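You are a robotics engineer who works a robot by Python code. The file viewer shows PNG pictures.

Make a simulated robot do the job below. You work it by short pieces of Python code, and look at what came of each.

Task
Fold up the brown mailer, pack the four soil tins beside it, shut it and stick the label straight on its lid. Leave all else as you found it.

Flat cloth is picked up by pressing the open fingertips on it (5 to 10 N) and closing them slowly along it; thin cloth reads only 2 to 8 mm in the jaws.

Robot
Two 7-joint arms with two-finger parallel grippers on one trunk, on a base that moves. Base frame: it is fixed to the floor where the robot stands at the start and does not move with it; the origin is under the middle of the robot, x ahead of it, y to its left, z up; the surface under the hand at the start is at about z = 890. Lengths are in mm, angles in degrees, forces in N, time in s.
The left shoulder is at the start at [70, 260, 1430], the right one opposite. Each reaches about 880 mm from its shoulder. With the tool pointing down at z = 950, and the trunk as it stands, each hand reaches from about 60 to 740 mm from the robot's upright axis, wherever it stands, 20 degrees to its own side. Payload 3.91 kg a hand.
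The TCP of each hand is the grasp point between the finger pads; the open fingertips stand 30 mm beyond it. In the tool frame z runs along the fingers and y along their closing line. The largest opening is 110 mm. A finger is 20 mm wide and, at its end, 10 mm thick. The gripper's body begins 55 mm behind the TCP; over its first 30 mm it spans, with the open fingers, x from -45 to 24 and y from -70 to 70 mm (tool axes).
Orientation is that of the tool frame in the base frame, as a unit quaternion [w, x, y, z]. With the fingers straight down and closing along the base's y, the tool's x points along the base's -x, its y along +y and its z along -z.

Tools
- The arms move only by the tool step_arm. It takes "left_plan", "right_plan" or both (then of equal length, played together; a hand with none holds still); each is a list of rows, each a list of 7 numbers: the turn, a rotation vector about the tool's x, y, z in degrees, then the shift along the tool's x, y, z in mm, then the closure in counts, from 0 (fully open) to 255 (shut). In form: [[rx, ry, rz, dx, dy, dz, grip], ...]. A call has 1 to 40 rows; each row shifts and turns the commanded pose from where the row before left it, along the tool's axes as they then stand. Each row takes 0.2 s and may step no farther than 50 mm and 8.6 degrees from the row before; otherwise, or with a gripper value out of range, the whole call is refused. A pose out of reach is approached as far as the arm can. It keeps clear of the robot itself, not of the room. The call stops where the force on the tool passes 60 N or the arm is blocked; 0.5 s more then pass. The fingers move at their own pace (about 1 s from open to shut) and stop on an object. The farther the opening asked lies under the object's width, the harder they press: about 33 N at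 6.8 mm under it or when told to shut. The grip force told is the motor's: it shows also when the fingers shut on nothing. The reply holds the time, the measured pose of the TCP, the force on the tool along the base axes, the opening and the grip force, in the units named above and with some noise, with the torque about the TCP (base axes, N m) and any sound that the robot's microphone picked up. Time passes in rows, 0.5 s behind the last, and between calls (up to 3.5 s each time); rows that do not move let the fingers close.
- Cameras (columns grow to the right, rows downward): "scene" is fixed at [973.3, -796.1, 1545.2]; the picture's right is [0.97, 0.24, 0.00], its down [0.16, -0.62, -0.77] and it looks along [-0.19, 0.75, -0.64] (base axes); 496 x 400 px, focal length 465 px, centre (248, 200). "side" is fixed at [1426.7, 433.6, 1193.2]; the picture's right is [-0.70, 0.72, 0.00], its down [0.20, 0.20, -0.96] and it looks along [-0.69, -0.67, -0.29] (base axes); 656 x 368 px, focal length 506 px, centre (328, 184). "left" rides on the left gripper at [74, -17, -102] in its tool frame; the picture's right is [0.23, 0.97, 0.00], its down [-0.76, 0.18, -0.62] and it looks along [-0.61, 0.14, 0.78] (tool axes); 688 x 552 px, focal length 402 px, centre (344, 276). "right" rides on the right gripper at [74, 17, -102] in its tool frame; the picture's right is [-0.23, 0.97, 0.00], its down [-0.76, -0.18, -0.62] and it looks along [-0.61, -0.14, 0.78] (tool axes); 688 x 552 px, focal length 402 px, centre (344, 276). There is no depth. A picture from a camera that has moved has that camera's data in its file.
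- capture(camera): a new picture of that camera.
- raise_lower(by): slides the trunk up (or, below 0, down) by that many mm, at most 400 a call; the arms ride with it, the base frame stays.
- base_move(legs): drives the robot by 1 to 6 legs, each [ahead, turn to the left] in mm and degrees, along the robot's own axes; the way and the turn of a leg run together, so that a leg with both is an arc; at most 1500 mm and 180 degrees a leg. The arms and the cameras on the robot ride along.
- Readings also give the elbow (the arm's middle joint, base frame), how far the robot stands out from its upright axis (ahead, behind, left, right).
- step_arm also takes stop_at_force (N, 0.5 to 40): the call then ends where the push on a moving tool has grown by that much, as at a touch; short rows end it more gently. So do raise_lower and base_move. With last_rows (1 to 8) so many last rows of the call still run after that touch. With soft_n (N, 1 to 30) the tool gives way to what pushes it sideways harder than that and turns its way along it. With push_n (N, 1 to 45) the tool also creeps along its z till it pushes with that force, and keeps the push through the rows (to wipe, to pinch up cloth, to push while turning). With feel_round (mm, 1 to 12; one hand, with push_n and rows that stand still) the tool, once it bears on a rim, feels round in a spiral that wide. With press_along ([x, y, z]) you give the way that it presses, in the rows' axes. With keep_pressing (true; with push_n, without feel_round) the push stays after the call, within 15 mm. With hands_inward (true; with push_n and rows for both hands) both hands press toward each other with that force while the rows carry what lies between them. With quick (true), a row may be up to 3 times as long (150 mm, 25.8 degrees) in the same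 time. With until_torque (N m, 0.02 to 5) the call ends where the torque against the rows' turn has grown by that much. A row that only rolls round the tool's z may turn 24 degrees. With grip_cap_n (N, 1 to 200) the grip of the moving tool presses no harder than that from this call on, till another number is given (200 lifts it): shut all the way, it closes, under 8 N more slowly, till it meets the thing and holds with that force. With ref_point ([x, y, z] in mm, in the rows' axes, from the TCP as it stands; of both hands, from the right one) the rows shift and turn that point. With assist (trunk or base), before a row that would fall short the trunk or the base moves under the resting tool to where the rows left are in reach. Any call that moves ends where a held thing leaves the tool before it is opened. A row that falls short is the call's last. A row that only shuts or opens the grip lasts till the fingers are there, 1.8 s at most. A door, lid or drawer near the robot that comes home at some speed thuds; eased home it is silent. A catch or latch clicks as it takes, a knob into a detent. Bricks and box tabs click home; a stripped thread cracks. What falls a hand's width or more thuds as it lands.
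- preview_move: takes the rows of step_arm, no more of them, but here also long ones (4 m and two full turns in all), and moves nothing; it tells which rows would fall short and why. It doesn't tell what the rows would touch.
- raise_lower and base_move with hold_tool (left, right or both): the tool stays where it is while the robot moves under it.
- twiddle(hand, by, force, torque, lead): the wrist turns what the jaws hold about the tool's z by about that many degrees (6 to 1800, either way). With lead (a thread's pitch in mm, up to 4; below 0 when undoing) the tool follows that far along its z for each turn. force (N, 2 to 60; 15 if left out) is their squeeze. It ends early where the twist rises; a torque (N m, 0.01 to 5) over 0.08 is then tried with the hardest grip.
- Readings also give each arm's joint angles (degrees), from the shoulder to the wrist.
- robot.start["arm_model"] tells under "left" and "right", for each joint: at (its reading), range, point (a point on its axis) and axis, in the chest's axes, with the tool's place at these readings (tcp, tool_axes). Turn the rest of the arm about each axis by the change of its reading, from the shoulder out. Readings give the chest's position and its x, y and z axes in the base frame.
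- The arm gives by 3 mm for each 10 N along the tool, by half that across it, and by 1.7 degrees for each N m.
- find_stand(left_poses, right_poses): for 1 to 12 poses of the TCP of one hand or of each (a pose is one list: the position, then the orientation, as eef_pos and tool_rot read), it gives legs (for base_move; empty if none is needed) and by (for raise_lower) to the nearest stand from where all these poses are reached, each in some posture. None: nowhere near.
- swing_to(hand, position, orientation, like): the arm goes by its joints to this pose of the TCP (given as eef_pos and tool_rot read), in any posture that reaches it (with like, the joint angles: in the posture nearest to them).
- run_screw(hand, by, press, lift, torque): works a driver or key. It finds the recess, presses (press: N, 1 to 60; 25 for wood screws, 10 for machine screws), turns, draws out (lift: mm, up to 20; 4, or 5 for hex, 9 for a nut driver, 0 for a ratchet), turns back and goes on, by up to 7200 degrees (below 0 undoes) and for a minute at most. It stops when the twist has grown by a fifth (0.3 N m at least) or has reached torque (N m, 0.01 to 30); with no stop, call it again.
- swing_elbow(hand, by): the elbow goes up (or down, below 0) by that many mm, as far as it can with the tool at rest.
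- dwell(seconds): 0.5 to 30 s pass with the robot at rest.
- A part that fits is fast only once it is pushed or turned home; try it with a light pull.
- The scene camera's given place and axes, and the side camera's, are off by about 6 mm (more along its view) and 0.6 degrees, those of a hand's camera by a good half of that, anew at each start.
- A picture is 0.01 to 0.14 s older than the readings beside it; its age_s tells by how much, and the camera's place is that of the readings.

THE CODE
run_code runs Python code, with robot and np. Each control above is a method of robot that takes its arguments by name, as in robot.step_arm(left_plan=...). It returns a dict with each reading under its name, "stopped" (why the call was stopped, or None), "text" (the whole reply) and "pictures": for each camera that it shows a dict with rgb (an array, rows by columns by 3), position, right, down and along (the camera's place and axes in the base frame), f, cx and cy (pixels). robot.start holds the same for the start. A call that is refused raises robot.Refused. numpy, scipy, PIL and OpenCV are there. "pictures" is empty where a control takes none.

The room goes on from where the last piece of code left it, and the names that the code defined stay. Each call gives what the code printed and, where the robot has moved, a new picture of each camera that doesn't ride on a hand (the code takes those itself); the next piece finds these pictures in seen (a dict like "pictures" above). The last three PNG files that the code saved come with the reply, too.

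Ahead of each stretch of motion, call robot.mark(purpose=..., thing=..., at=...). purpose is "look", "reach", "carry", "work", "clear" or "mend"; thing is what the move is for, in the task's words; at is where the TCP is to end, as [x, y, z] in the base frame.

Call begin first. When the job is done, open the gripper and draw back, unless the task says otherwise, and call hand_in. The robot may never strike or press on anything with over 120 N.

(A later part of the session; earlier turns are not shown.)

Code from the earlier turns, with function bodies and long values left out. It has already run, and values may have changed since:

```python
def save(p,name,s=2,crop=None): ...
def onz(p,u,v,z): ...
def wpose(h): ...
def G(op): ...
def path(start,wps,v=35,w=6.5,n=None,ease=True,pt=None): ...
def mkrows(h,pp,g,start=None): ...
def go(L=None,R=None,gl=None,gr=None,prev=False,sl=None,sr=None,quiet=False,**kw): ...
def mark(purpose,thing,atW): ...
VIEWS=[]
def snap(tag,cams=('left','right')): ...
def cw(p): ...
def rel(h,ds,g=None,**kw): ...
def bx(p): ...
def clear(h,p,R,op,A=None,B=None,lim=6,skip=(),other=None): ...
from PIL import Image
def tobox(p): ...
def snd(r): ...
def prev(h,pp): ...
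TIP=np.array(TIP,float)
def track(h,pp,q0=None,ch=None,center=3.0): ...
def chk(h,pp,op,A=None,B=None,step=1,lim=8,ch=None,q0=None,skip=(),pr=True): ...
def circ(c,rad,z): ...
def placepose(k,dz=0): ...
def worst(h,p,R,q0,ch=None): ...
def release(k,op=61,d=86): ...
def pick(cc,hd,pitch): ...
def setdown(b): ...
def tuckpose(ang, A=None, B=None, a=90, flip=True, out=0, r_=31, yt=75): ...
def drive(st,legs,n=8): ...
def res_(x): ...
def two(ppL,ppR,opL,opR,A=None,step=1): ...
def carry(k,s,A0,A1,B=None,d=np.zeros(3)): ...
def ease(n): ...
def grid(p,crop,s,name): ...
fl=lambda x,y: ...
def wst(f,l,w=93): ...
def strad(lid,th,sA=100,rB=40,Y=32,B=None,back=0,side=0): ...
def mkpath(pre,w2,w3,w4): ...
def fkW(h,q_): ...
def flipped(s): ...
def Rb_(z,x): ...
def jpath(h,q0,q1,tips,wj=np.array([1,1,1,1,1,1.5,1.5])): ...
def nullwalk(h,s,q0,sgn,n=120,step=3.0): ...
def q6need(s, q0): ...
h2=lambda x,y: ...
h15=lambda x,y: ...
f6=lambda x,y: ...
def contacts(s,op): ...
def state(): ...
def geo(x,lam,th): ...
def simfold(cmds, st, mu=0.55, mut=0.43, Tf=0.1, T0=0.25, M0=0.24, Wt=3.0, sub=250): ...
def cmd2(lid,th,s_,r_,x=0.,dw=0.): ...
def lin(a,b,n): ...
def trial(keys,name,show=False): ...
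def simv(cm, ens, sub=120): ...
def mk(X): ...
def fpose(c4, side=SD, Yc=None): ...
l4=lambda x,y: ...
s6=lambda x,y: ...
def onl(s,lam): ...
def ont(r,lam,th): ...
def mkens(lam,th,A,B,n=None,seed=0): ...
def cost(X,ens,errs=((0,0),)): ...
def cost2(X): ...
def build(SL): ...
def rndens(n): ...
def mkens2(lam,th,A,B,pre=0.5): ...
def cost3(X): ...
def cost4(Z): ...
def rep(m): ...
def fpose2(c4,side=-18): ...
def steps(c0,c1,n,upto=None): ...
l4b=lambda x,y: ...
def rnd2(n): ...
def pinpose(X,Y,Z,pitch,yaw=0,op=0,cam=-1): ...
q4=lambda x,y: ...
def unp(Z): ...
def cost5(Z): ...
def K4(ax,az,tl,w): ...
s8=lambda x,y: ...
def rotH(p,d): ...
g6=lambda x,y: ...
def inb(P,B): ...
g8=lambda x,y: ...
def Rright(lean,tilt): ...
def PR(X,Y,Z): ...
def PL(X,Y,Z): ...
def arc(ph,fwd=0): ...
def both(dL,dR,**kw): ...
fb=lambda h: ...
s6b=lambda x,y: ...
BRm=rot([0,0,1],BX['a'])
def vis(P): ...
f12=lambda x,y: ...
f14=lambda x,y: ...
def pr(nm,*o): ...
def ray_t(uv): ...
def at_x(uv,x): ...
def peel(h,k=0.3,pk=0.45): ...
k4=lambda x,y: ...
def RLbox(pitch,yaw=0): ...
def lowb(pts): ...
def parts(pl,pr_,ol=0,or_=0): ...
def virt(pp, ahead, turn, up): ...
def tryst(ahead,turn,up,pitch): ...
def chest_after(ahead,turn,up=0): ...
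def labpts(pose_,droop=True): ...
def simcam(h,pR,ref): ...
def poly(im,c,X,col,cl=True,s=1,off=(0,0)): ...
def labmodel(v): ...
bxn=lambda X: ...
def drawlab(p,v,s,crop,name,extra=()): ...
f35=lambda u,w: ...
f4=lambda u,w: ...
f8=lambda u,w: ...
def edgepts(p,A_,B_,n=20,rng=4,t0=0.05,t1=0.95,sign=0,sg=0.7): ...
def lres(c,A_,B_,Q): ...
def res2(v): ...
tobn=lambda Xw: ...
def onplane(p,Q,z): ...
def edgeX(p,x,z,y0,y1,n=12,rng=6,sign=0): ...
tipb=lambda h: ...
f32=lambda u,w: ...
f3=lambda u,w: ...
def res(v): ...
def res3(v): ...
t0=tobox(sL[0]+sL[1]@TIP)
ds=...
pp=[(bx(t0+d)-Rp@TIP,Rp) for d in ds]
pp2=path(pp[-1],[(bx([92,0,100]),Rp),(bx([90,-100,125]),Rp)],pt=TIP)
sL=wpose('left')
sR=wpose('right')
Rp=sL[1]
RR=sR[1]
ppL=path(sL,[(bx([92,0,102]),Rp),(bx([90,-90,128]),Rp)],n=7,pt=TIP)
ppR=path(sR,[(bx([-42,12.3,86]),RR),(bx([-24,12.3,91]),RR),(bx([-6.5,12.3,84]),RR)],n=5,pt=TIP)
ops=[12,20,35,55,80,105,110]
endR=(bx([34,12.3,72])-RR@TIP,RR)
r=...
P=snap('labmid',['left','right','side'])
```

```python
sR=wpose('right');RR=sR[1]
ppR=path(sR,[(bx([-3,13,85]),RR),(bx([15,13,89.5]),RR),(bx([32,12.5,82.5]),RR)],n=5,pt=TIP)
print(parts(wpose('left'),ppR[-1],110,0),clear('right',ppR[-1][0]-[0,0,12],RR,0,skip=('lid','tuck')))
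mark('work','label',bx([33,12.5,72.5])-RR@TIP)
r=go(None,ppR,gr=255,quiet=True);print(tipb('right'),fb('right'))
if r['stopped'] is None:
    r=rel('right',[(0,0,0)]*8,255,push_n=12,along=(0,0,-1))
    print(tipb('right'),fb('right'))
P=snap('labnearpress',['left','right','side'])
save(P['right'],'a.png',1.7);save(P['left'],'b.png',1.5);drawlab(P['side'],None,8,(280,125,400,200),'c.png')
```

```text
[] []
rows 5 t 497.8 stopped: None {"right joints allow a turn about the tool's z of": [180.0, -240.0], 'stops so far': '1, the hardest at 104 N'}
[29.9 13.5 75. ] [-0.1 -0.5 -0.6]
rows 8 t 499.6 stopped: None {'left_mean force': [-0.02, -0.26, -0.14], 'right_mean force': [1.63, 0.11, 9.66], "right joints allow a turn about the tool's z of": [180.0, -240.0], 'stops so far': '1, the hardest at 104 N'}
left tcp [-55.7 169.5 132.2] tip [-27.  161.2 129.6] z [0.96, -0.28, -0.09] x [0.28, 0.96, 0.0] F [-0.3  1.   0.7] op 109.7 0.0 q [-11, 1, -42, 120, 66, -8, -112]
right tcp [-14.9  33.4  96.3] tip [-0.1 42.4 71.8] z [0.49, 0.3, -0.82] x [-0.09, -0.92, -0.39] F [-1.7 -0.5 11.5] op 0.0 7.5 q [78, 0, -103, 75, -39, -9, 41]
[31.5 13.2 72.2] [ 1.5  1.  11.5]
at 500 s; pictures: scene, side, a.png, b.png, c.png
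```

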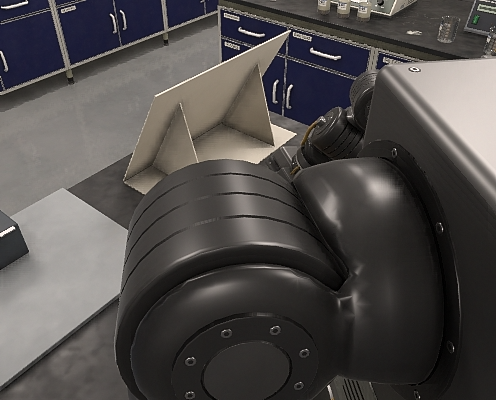

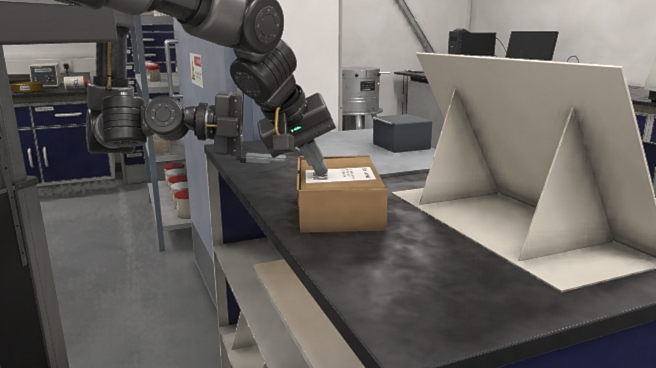

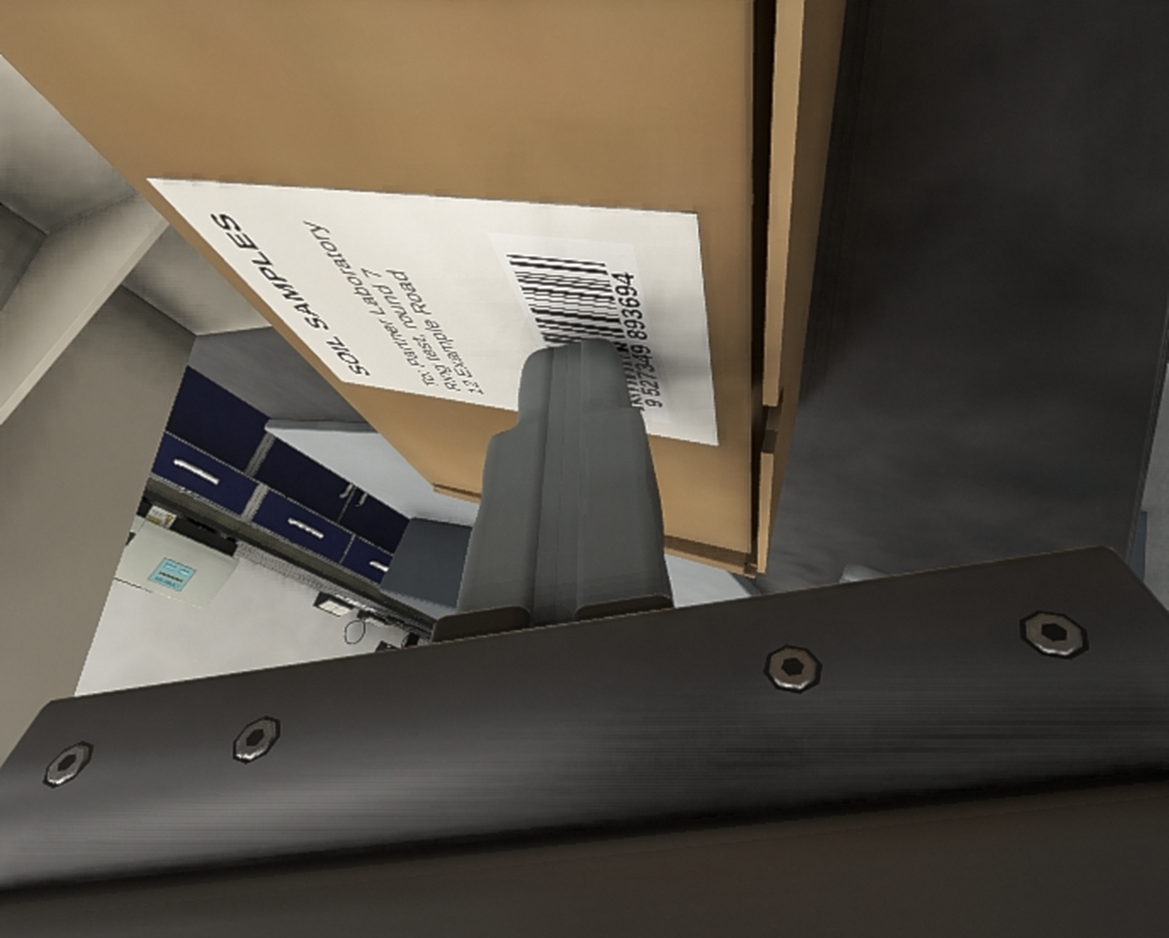

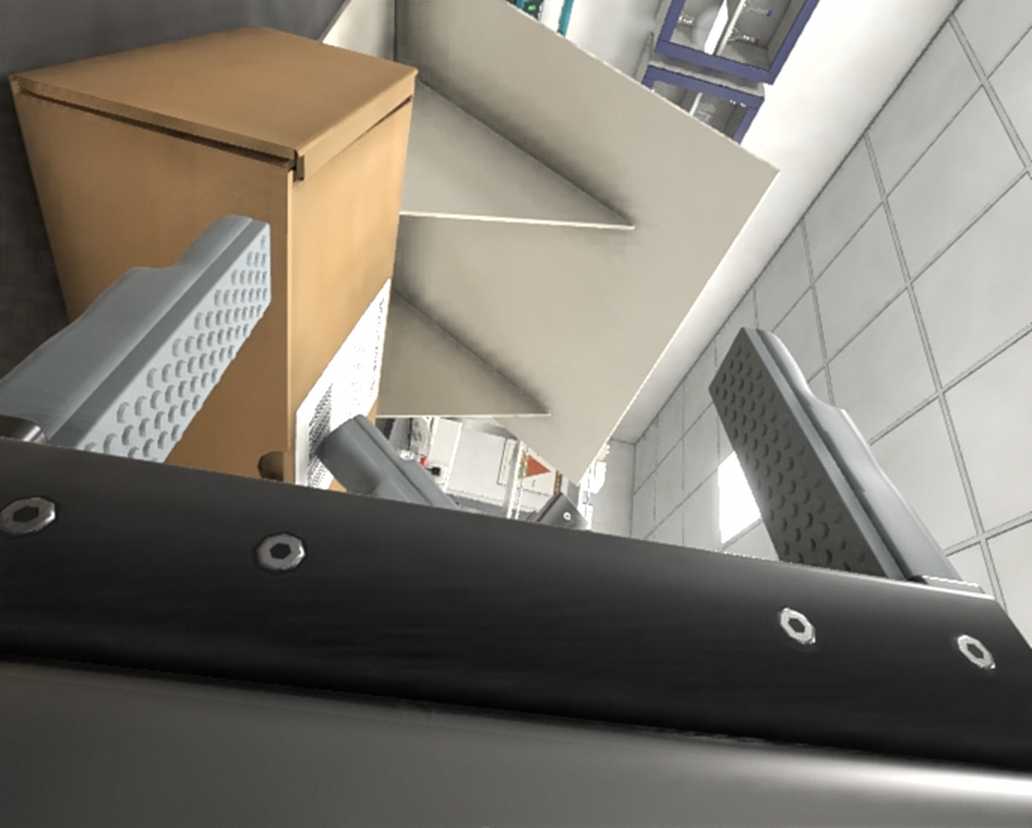

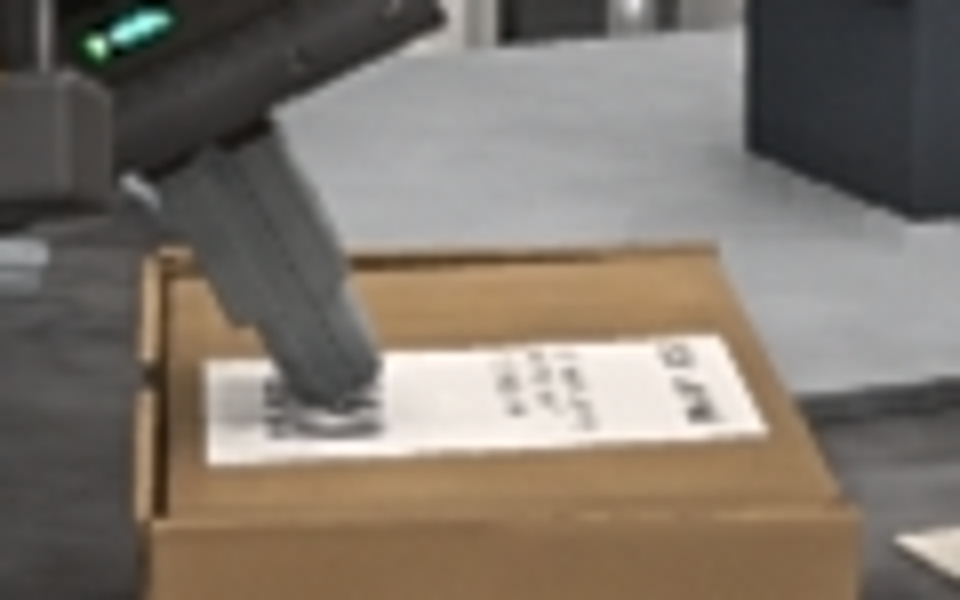

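```python
def labmeas(p,pr=True):
    zl=lambda x:67.75-x*0.035
    def on(Q):
        out=[]
        for u,v in Q:
            z=68
            for _ in range(3):
                X=tobox(onz(cw(p),u,v,z));z=zl(X[0])
            out.append(X)
        return np.array(out)
    o={}
    for nm,A_,B_,ax in (('far',(-56,-12),(-56,53),0),('near',(57,-12),(57,53),0),('+Y',(-50,58),(50,58),1),('-Y',(-50,-17),(50,-17),1),('lidback',(-64.2,-10),(-64.2,70),0),('lidfront',(64.4,18),(64.4,80),0)):
        Q=edgepts(p,[*A_,zl(A_[0])],[*B_,zl(B_[0])],25,7 if nm[0]!='l' else 5,0,1)
        if len(Q)<5: continue
        E=on(Q);a,b=E[:,1-ax],E[:,ax];m=np.abs(b-np.median(b))<1.0
        for _ in range(2):
            k=np.polyfit(a[m],b[m],1);m=np.abs(b-np.polyval(k,a))<0.3
        o[nm]=(round(float(np.polyval(k,20 if ax==0 else 0)),1),round(float(np.degrees(np.arctan(k[0]))*(-1 if ax==0 else 1)),2),int(m.sum()))
    if pr: print(o)
    return o
m0=labmeas(P['right']);P0=P
mark('work','label',wpose('right')[0]+BRm@[7,0,0])
dX=BRm[:,0]
r=rel('right',[np.array([0,0,2.5]),np.array([0,0,3.])]+[dX*d+[0,0,3] for d in (1.5,3,4.5,6,7,7)],255,push_n=4.5,along=(0,0,-1))
print(tipb('right'),fb('right'))
P=snap('labrub',['left','right','side']);m1=labmeas(P['right'])
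print('left cam diff',np.abs(P['left']['rgb'][:200,:280].astype(float)-P0['left']['rgb'][:200,:280]).mean())
save(P['right'],'a.png',1.7)
Image.fromarray(np.hstack([np.array(Image.fromarray(q['left']['rgb']).crop((150,150,300,340)).resize((600,760),Image.BICUBIC)) for q in (P0,P)])).save('b.png')
```

```text
{'far': (-52.4, -0.24, 25), 'near': (57.7, 0.21, 25), '+Y': (59.8, 0.16, 25), '-Y': (-14.2, 0.01, 15), 'lidback': (-64.6, -2.14, 2), 'lidfront': (65.5, 0.07, 21)}
rows 8 t 501.4 stopped: None {"right joints allow a turn about the tool's z of": [180.0, -240.0], 'stops so far': '1, the hardest at 104 N'}
left tcp [-55.4 169.7 129.8] tip [-26.7 161.3 127.1] z [0.96, -0.28, -0.09] x [0.28, 0.96, 0.0] F [-0.2  0.4  0.4] op 109.7 0.1 q [-11, 1, -42, 120, 66, -8, -112]
right tcp [-18.9  35.   97.6] tip [-4.2 44.  73. ] z [0.49, 0.3, -0.82] x [-0.09, -0.92, -0.39] F [ 1.9 -0.2  3.1] op 0.0 7.3 q [78, 1, -102, 77, -39, -10, 42]
[35.9 12.9 73.4] [-1.8 -0.4  3.1]
code350:17: RankWarning: Polyfit may be poorly conditioned
  k=np.polyfit(a[m],b[m],1);m=np.abs(b-np.polyval(k,a))<0.3
{'far': (-49.5, -0.88, 8), 'near': (57.4, 0.29, 5), '+Y': (60.4, -0.57, 25), '-Y': (-14.2, -0.62, 16), 'lidback': (25.5, -71.1, 1), 'lidfront': (63.2, -0.62, 10)}
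left cam diff 19.82990476190476
at 501 s; pictures: scene, side, a.png, b.png
```

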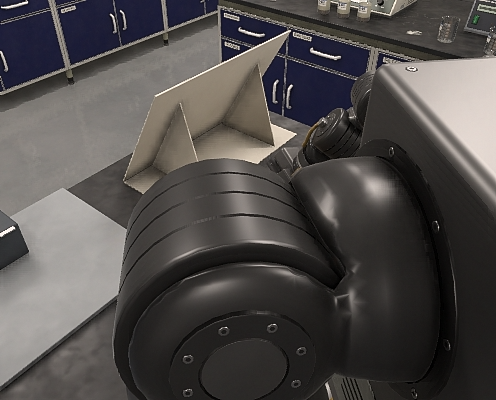

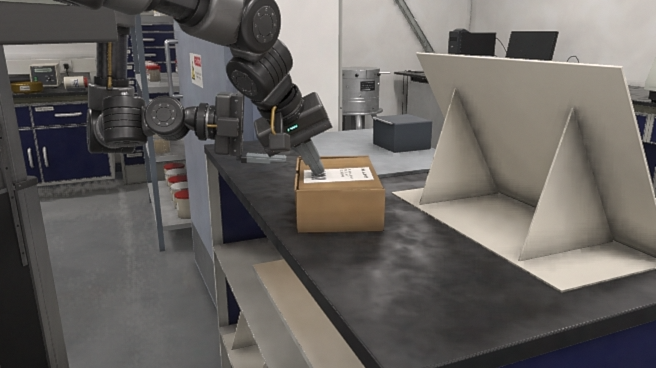

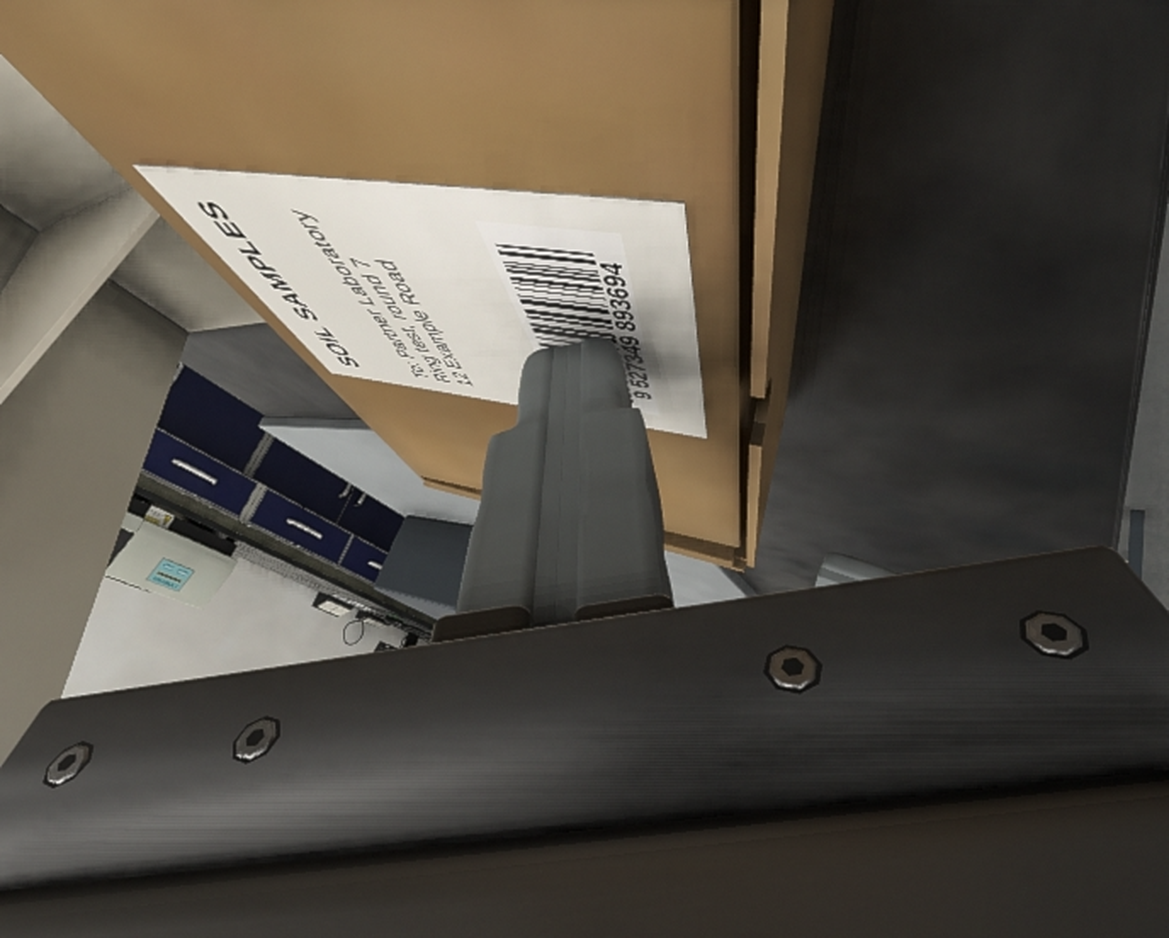

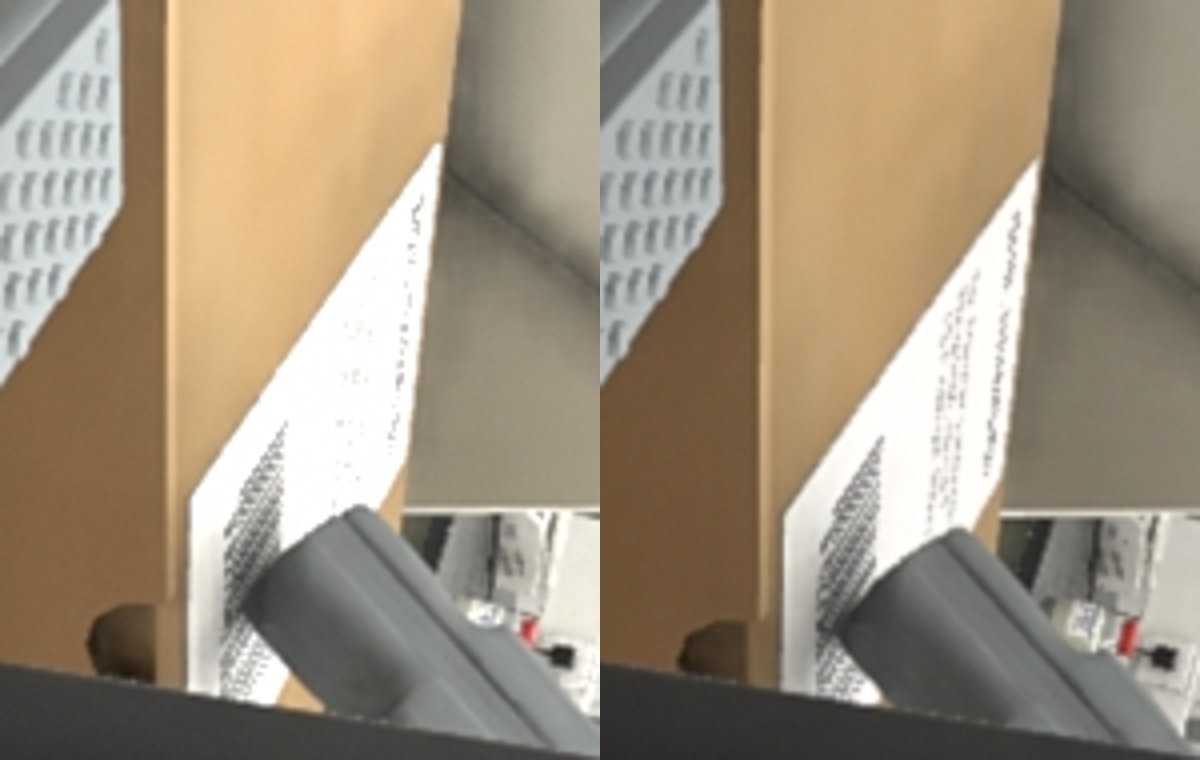

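```python
sL=wpose('left');sR=wpose('right');Rp=sL[1];RR=sR[1]
ppR=path(sR,[(bx([35,14,100]),RR),(bx([20,45,160]),RR),(bx([10,70,205]),Rright(-18,-18))],n=9,pt=TIP)
ppL=path(sL,[(bx([92,-140,155]),Rp),(bx([80,-200,190]),Rp)],n=9,pt=TIP)
opR=[0,0,10,35,65,95,110,110,110]
tx=robot.preview_move(left_plan=mkrows('left',ppL,0),right_plan=mkrows('right',ppR,0))['text'];print(tx)
chk('left',ppL,110,step=4);chk('right',ppR,opR,step=2,skip=());two(ppL,ppR,110,110,step=2)
if tx.startswith('every'):
    mark('clear','mailer',ppR[-1][0])
    r=go(ppL,ppR,gl=0,gr=[G(o) for o in opR])
    print(tipb('left'),tipb('right'))
    P=snap('final',['left','right','side','scene'])
    save(P['right'],'a.png',1.8);save(P['left'],'b.png',1.5);drawlab(P['side'],None,7,(270,125,410,245),'c.png')
```

```text
every row is in reach
0 [845.  69. 132.] q [-15, -1, -37, 123, 60, -8, -114] e 0.0 arm-box 154 arm-room 314 hand-room 334 []
4 [826.  21. 163.] q [-18, 2, -32, 133, 57, -14, -117] e 0.0 arm-box 171 arm-room 314 hand-room 296 []
8 [801. -19. 190.] q [-20, 4, -23, 140, 51, -22, -116] e 0.0 arm-box 192 arm-room 314 hand-room 262 []
0 [830. 196.  86.] q [74, 2, -93, 77, -47, -14, 37] e 0.0 arm-box 108 arm-room 225 hand-room 399 []
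2 [829. 203. 117.] q [76, 3, -88, 79, -52, -15, 38] e 0.0 arm-box 138 arm-room 224 hand-room 404 []
4 [827. 226. 151.] q [79, 4, -87, 79, -55, -11, 39] e 0.0 arm-box 170 arm-room 221 hand-room 419 []
6 [826. 245. 183.] q [88, 2, -91, 76, -58, -3, 45] e 0.0 arm-box 209 arm-room 216 hand-room 438 []
8 [825. 259. 205.] q [94, 0, -97, 72, -60, 4, 49] e 0.0 arm-box 238 arm-room 213 hand-room 454 []
hands [98, 124, 168, 207, 234]
rows 9 t 503.7 stopped: None {"left joints allow a turn about the tool's z of": [50.0, -290.0], "right joints allow a turn about the tool's z of": [140.0, -250.0], 'stops so far': '1, the hardest at 104 N'}
left tcp [-12.6 266.6 194.1] tip [ 16.1 258.2 191.4] z [0.96, -0.28, -0.09] x [0.28, 0.96, 0.0] F [-0.2 -0.8  0.1] op 109.7 0.0 q [-15, 12, -35, 141, 67, -21, -119]
right tcp [ -7.5 -23.8 229.9] tip [  3.6 -17.6 202.7] z [0.37, 0.21, -0.91] x [-0.19, -0.94, -0.29] F [0.6 0.1 0.4] op 110.1 0.1 q [95, -1, -98, 72, -58, 5, 50]
[  79.2 -198.2  191.4] [ 10.5  69.5 203.2]
at 504 s; pictures: scene, side, a.png, b.png, c.png
```

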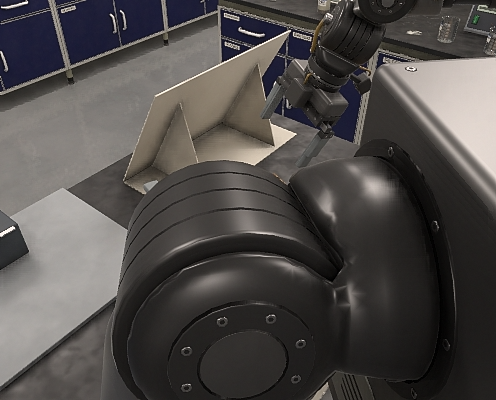

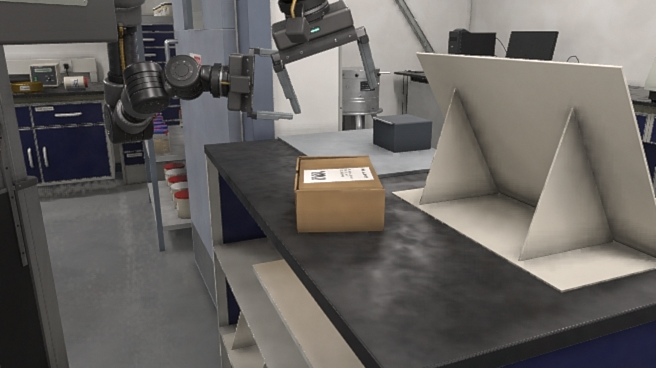

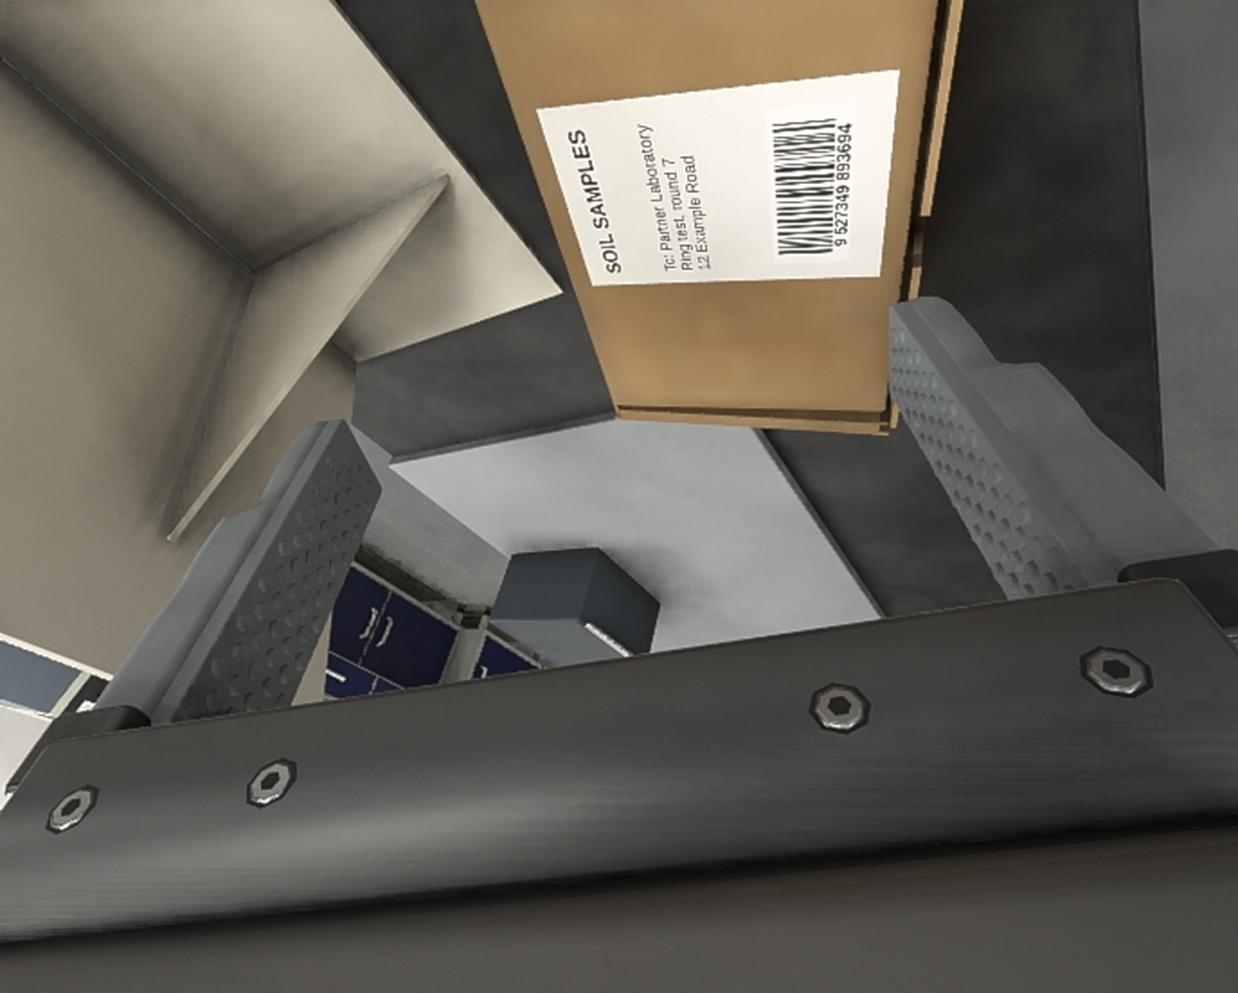

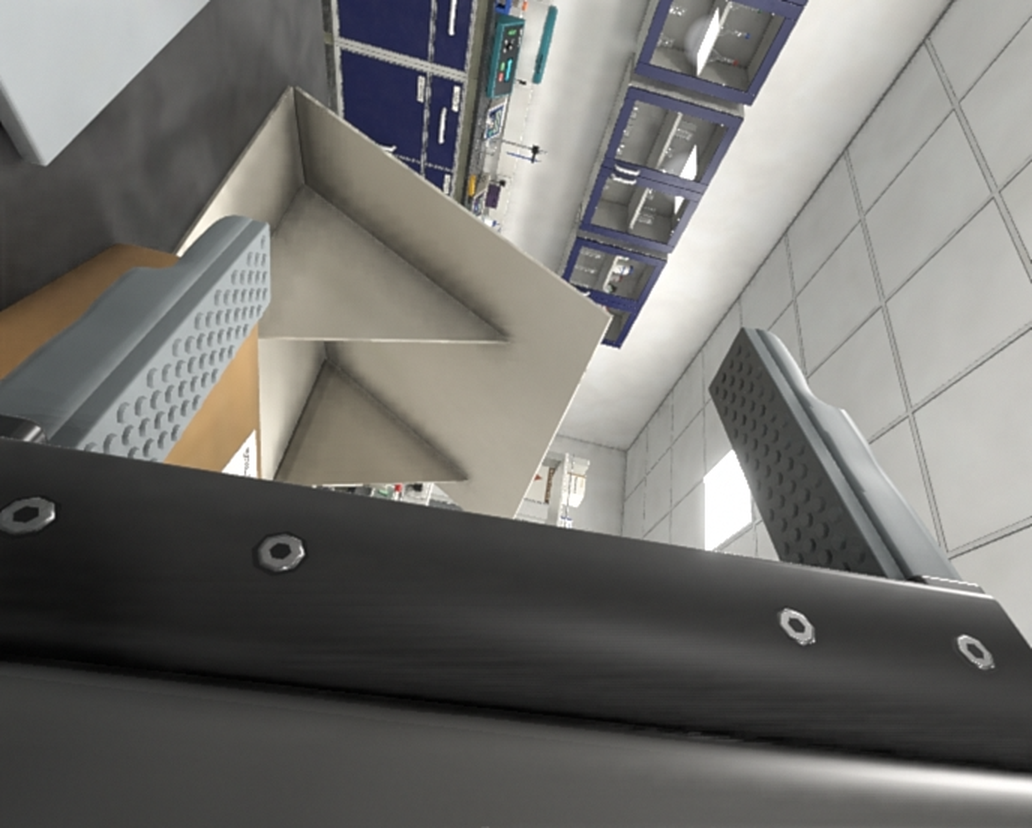

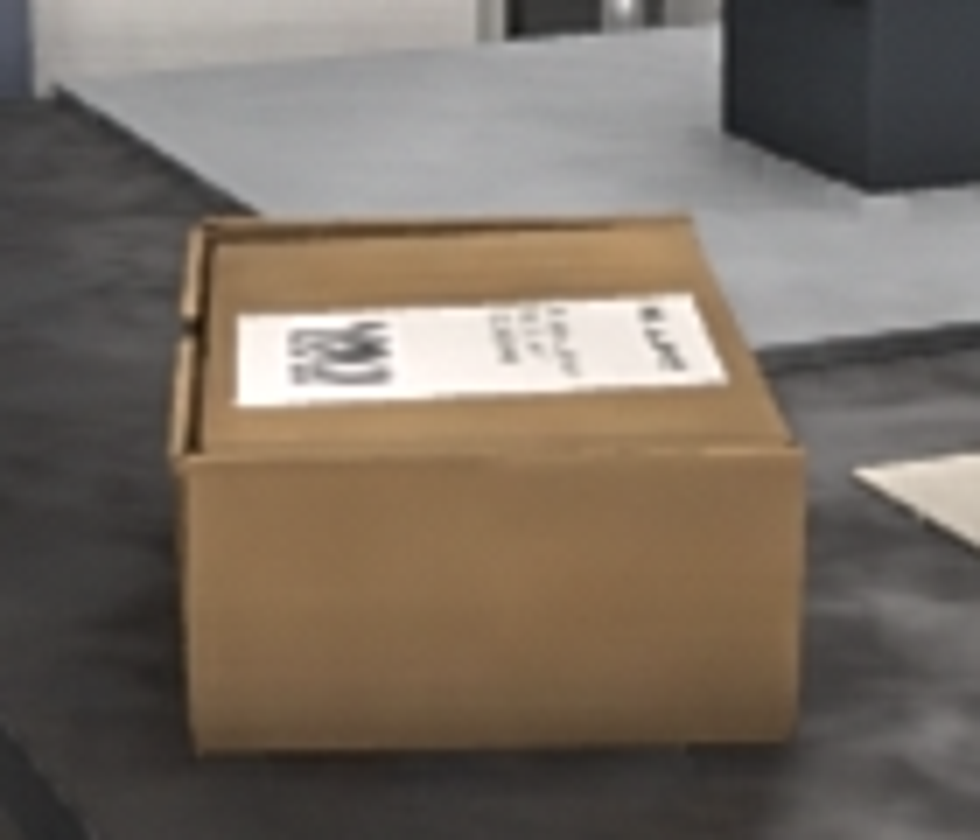

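```python
p=P['right'];zl=lambda x:67.75-(x-4)*0.035
def onlid(Q):
    out=[]
    for u,v in Q:
        z=68
        for _ in range(3):
            X=tobox(onz(cw(p),u,v,z));z=zl(X[0])
        out.append(X)
    return np.array(out)
C=onlid(np.array([(536,109),(899,70),(880,276),(592,286)])/1.8-.5);print(C.round(1))
Bk=onlid(np.array([(475,0),(616,406)])/1.8-.5);Fr=onlid(np.array([(937,0),(902,300)])/1.8-.5)
def line(A_,B_,ax,rng=2.5):
    E=onlid(edgepts(p,A_,B_,25,rng,0.05,0.95));k=np.polyfit(E[:,1-ax],E[:,ax],1)
    return round(float(np.polyval(k,20 if ax==0 else 0)),1),round(float(np.degrees(np.arctan(k[0]))*(-1 if ax==0 else 1)),2),round(float(np.std(E[:,ax]-np.polyval(k,E[:,1-ax]))),2)
print('far',line(C[0],C[3],0),'near',line(C[1],C[2],0),'+Y',line(C[0],C[1],1),'-Y',line(C[3],C[2],1),'lid back',line(*Bk,0),'lid front',line(*Fr,0))
S0=robot.start['pictures']
Image.fromarray(np.vstack([S0['side']['rgb'],P['side']['rgb']])).resize((1148,1288),Image.LANCZOS).save('a.png')
Image.fromarray(np.hstack([S0['scene']['rgb'],VIEWS[324]['rgb']])).resize((1488,600),Image.LANCZOS).save('b.png')
```

```text
[[-51.1  59.7  69.7]
 [ 61.   58.4  65.8]
 [ 60.6 -16.5  65.8]
 [-52.1 -15.7  69.7]]
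far (-51.5, -0.6, 0.05) near (60.9, -0.49, 0.09) +Y (59.1, -0.58, 0.1) -Y (-16.1, -0.62, 0.13) lid back (-59.9, -0.7, 0.05) lid front (68.7, -0.52, 0.11)
at 504 s; pictures: a.png, b.png
```

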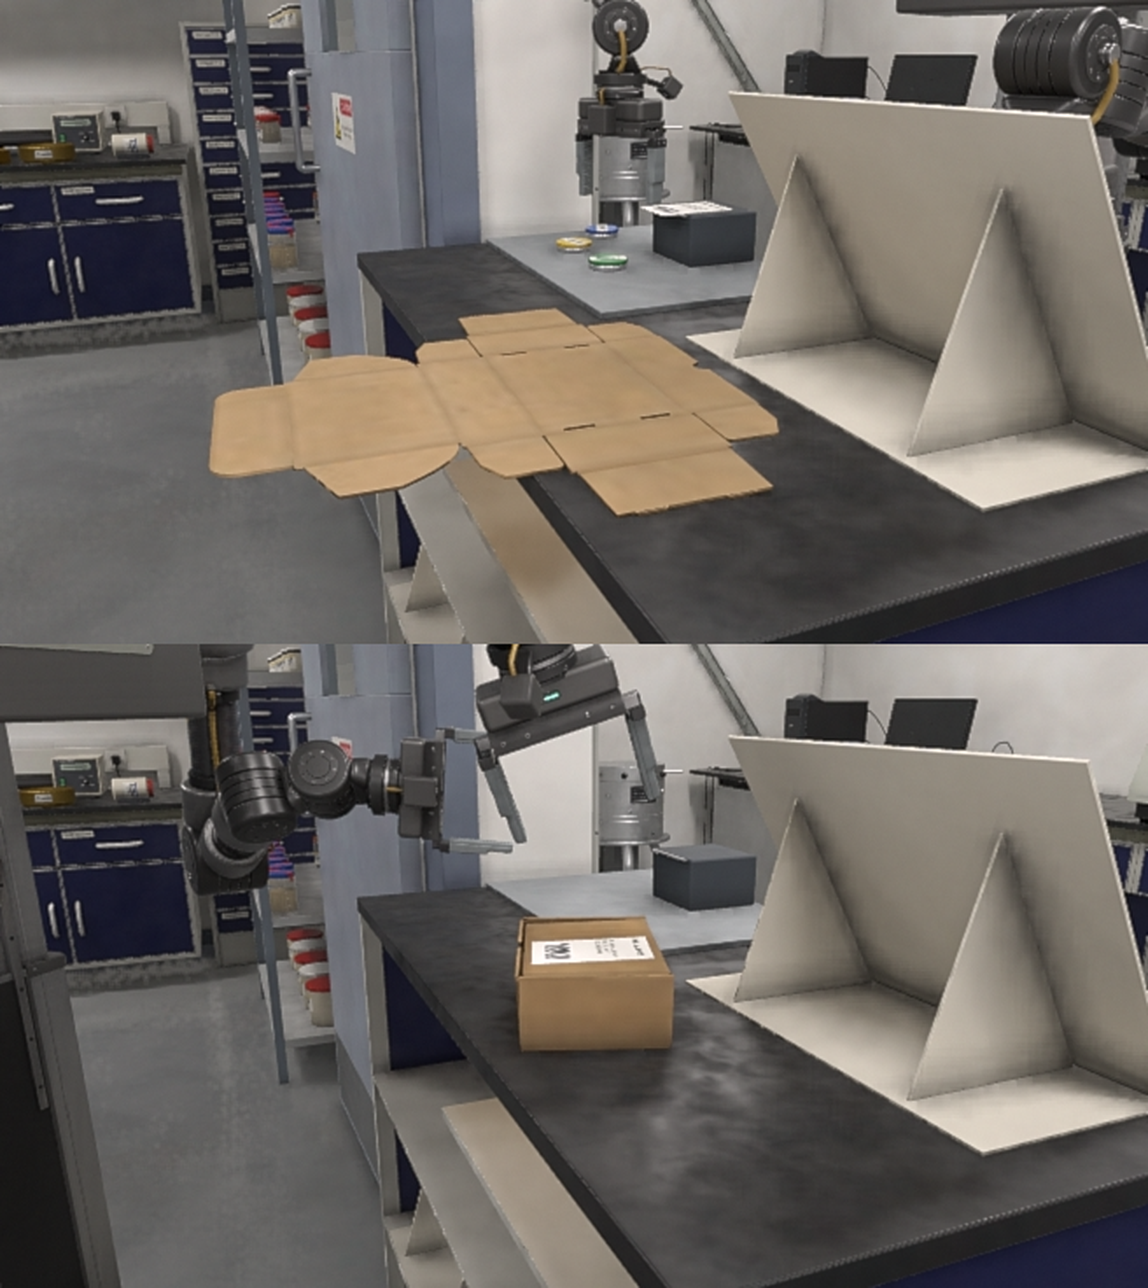

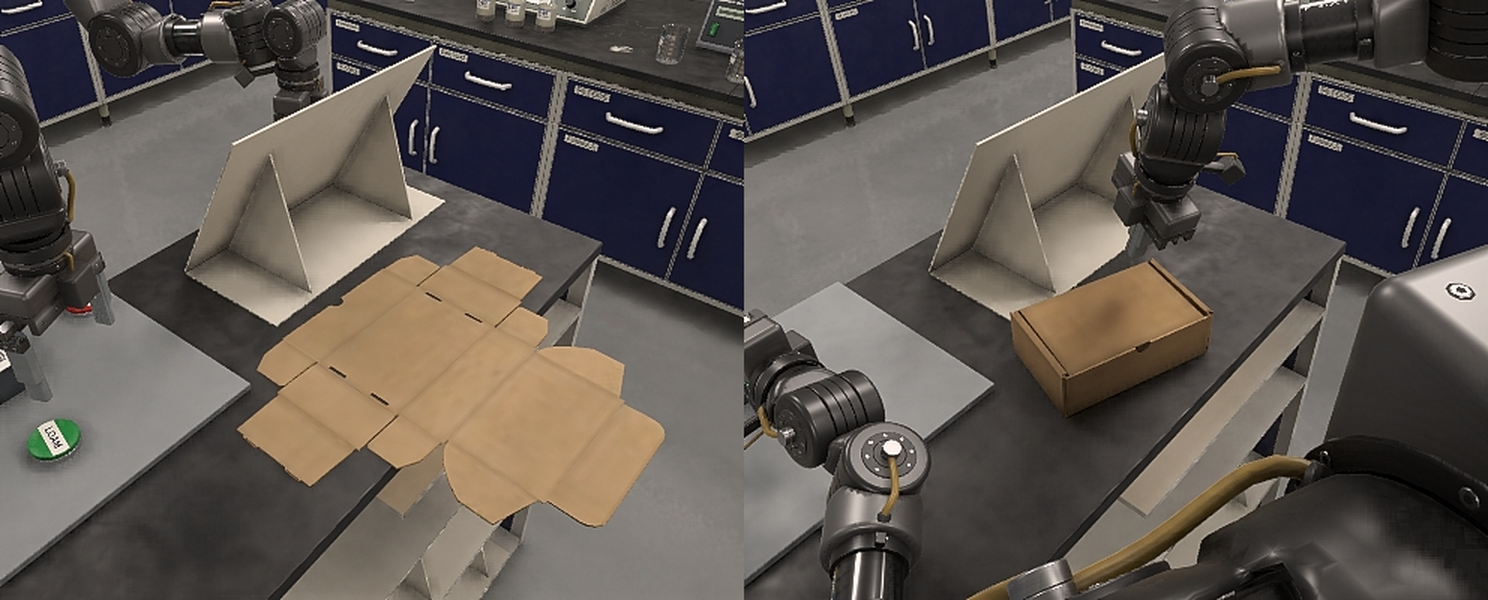

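Request:
hand_in()

```text
Handed in.
```

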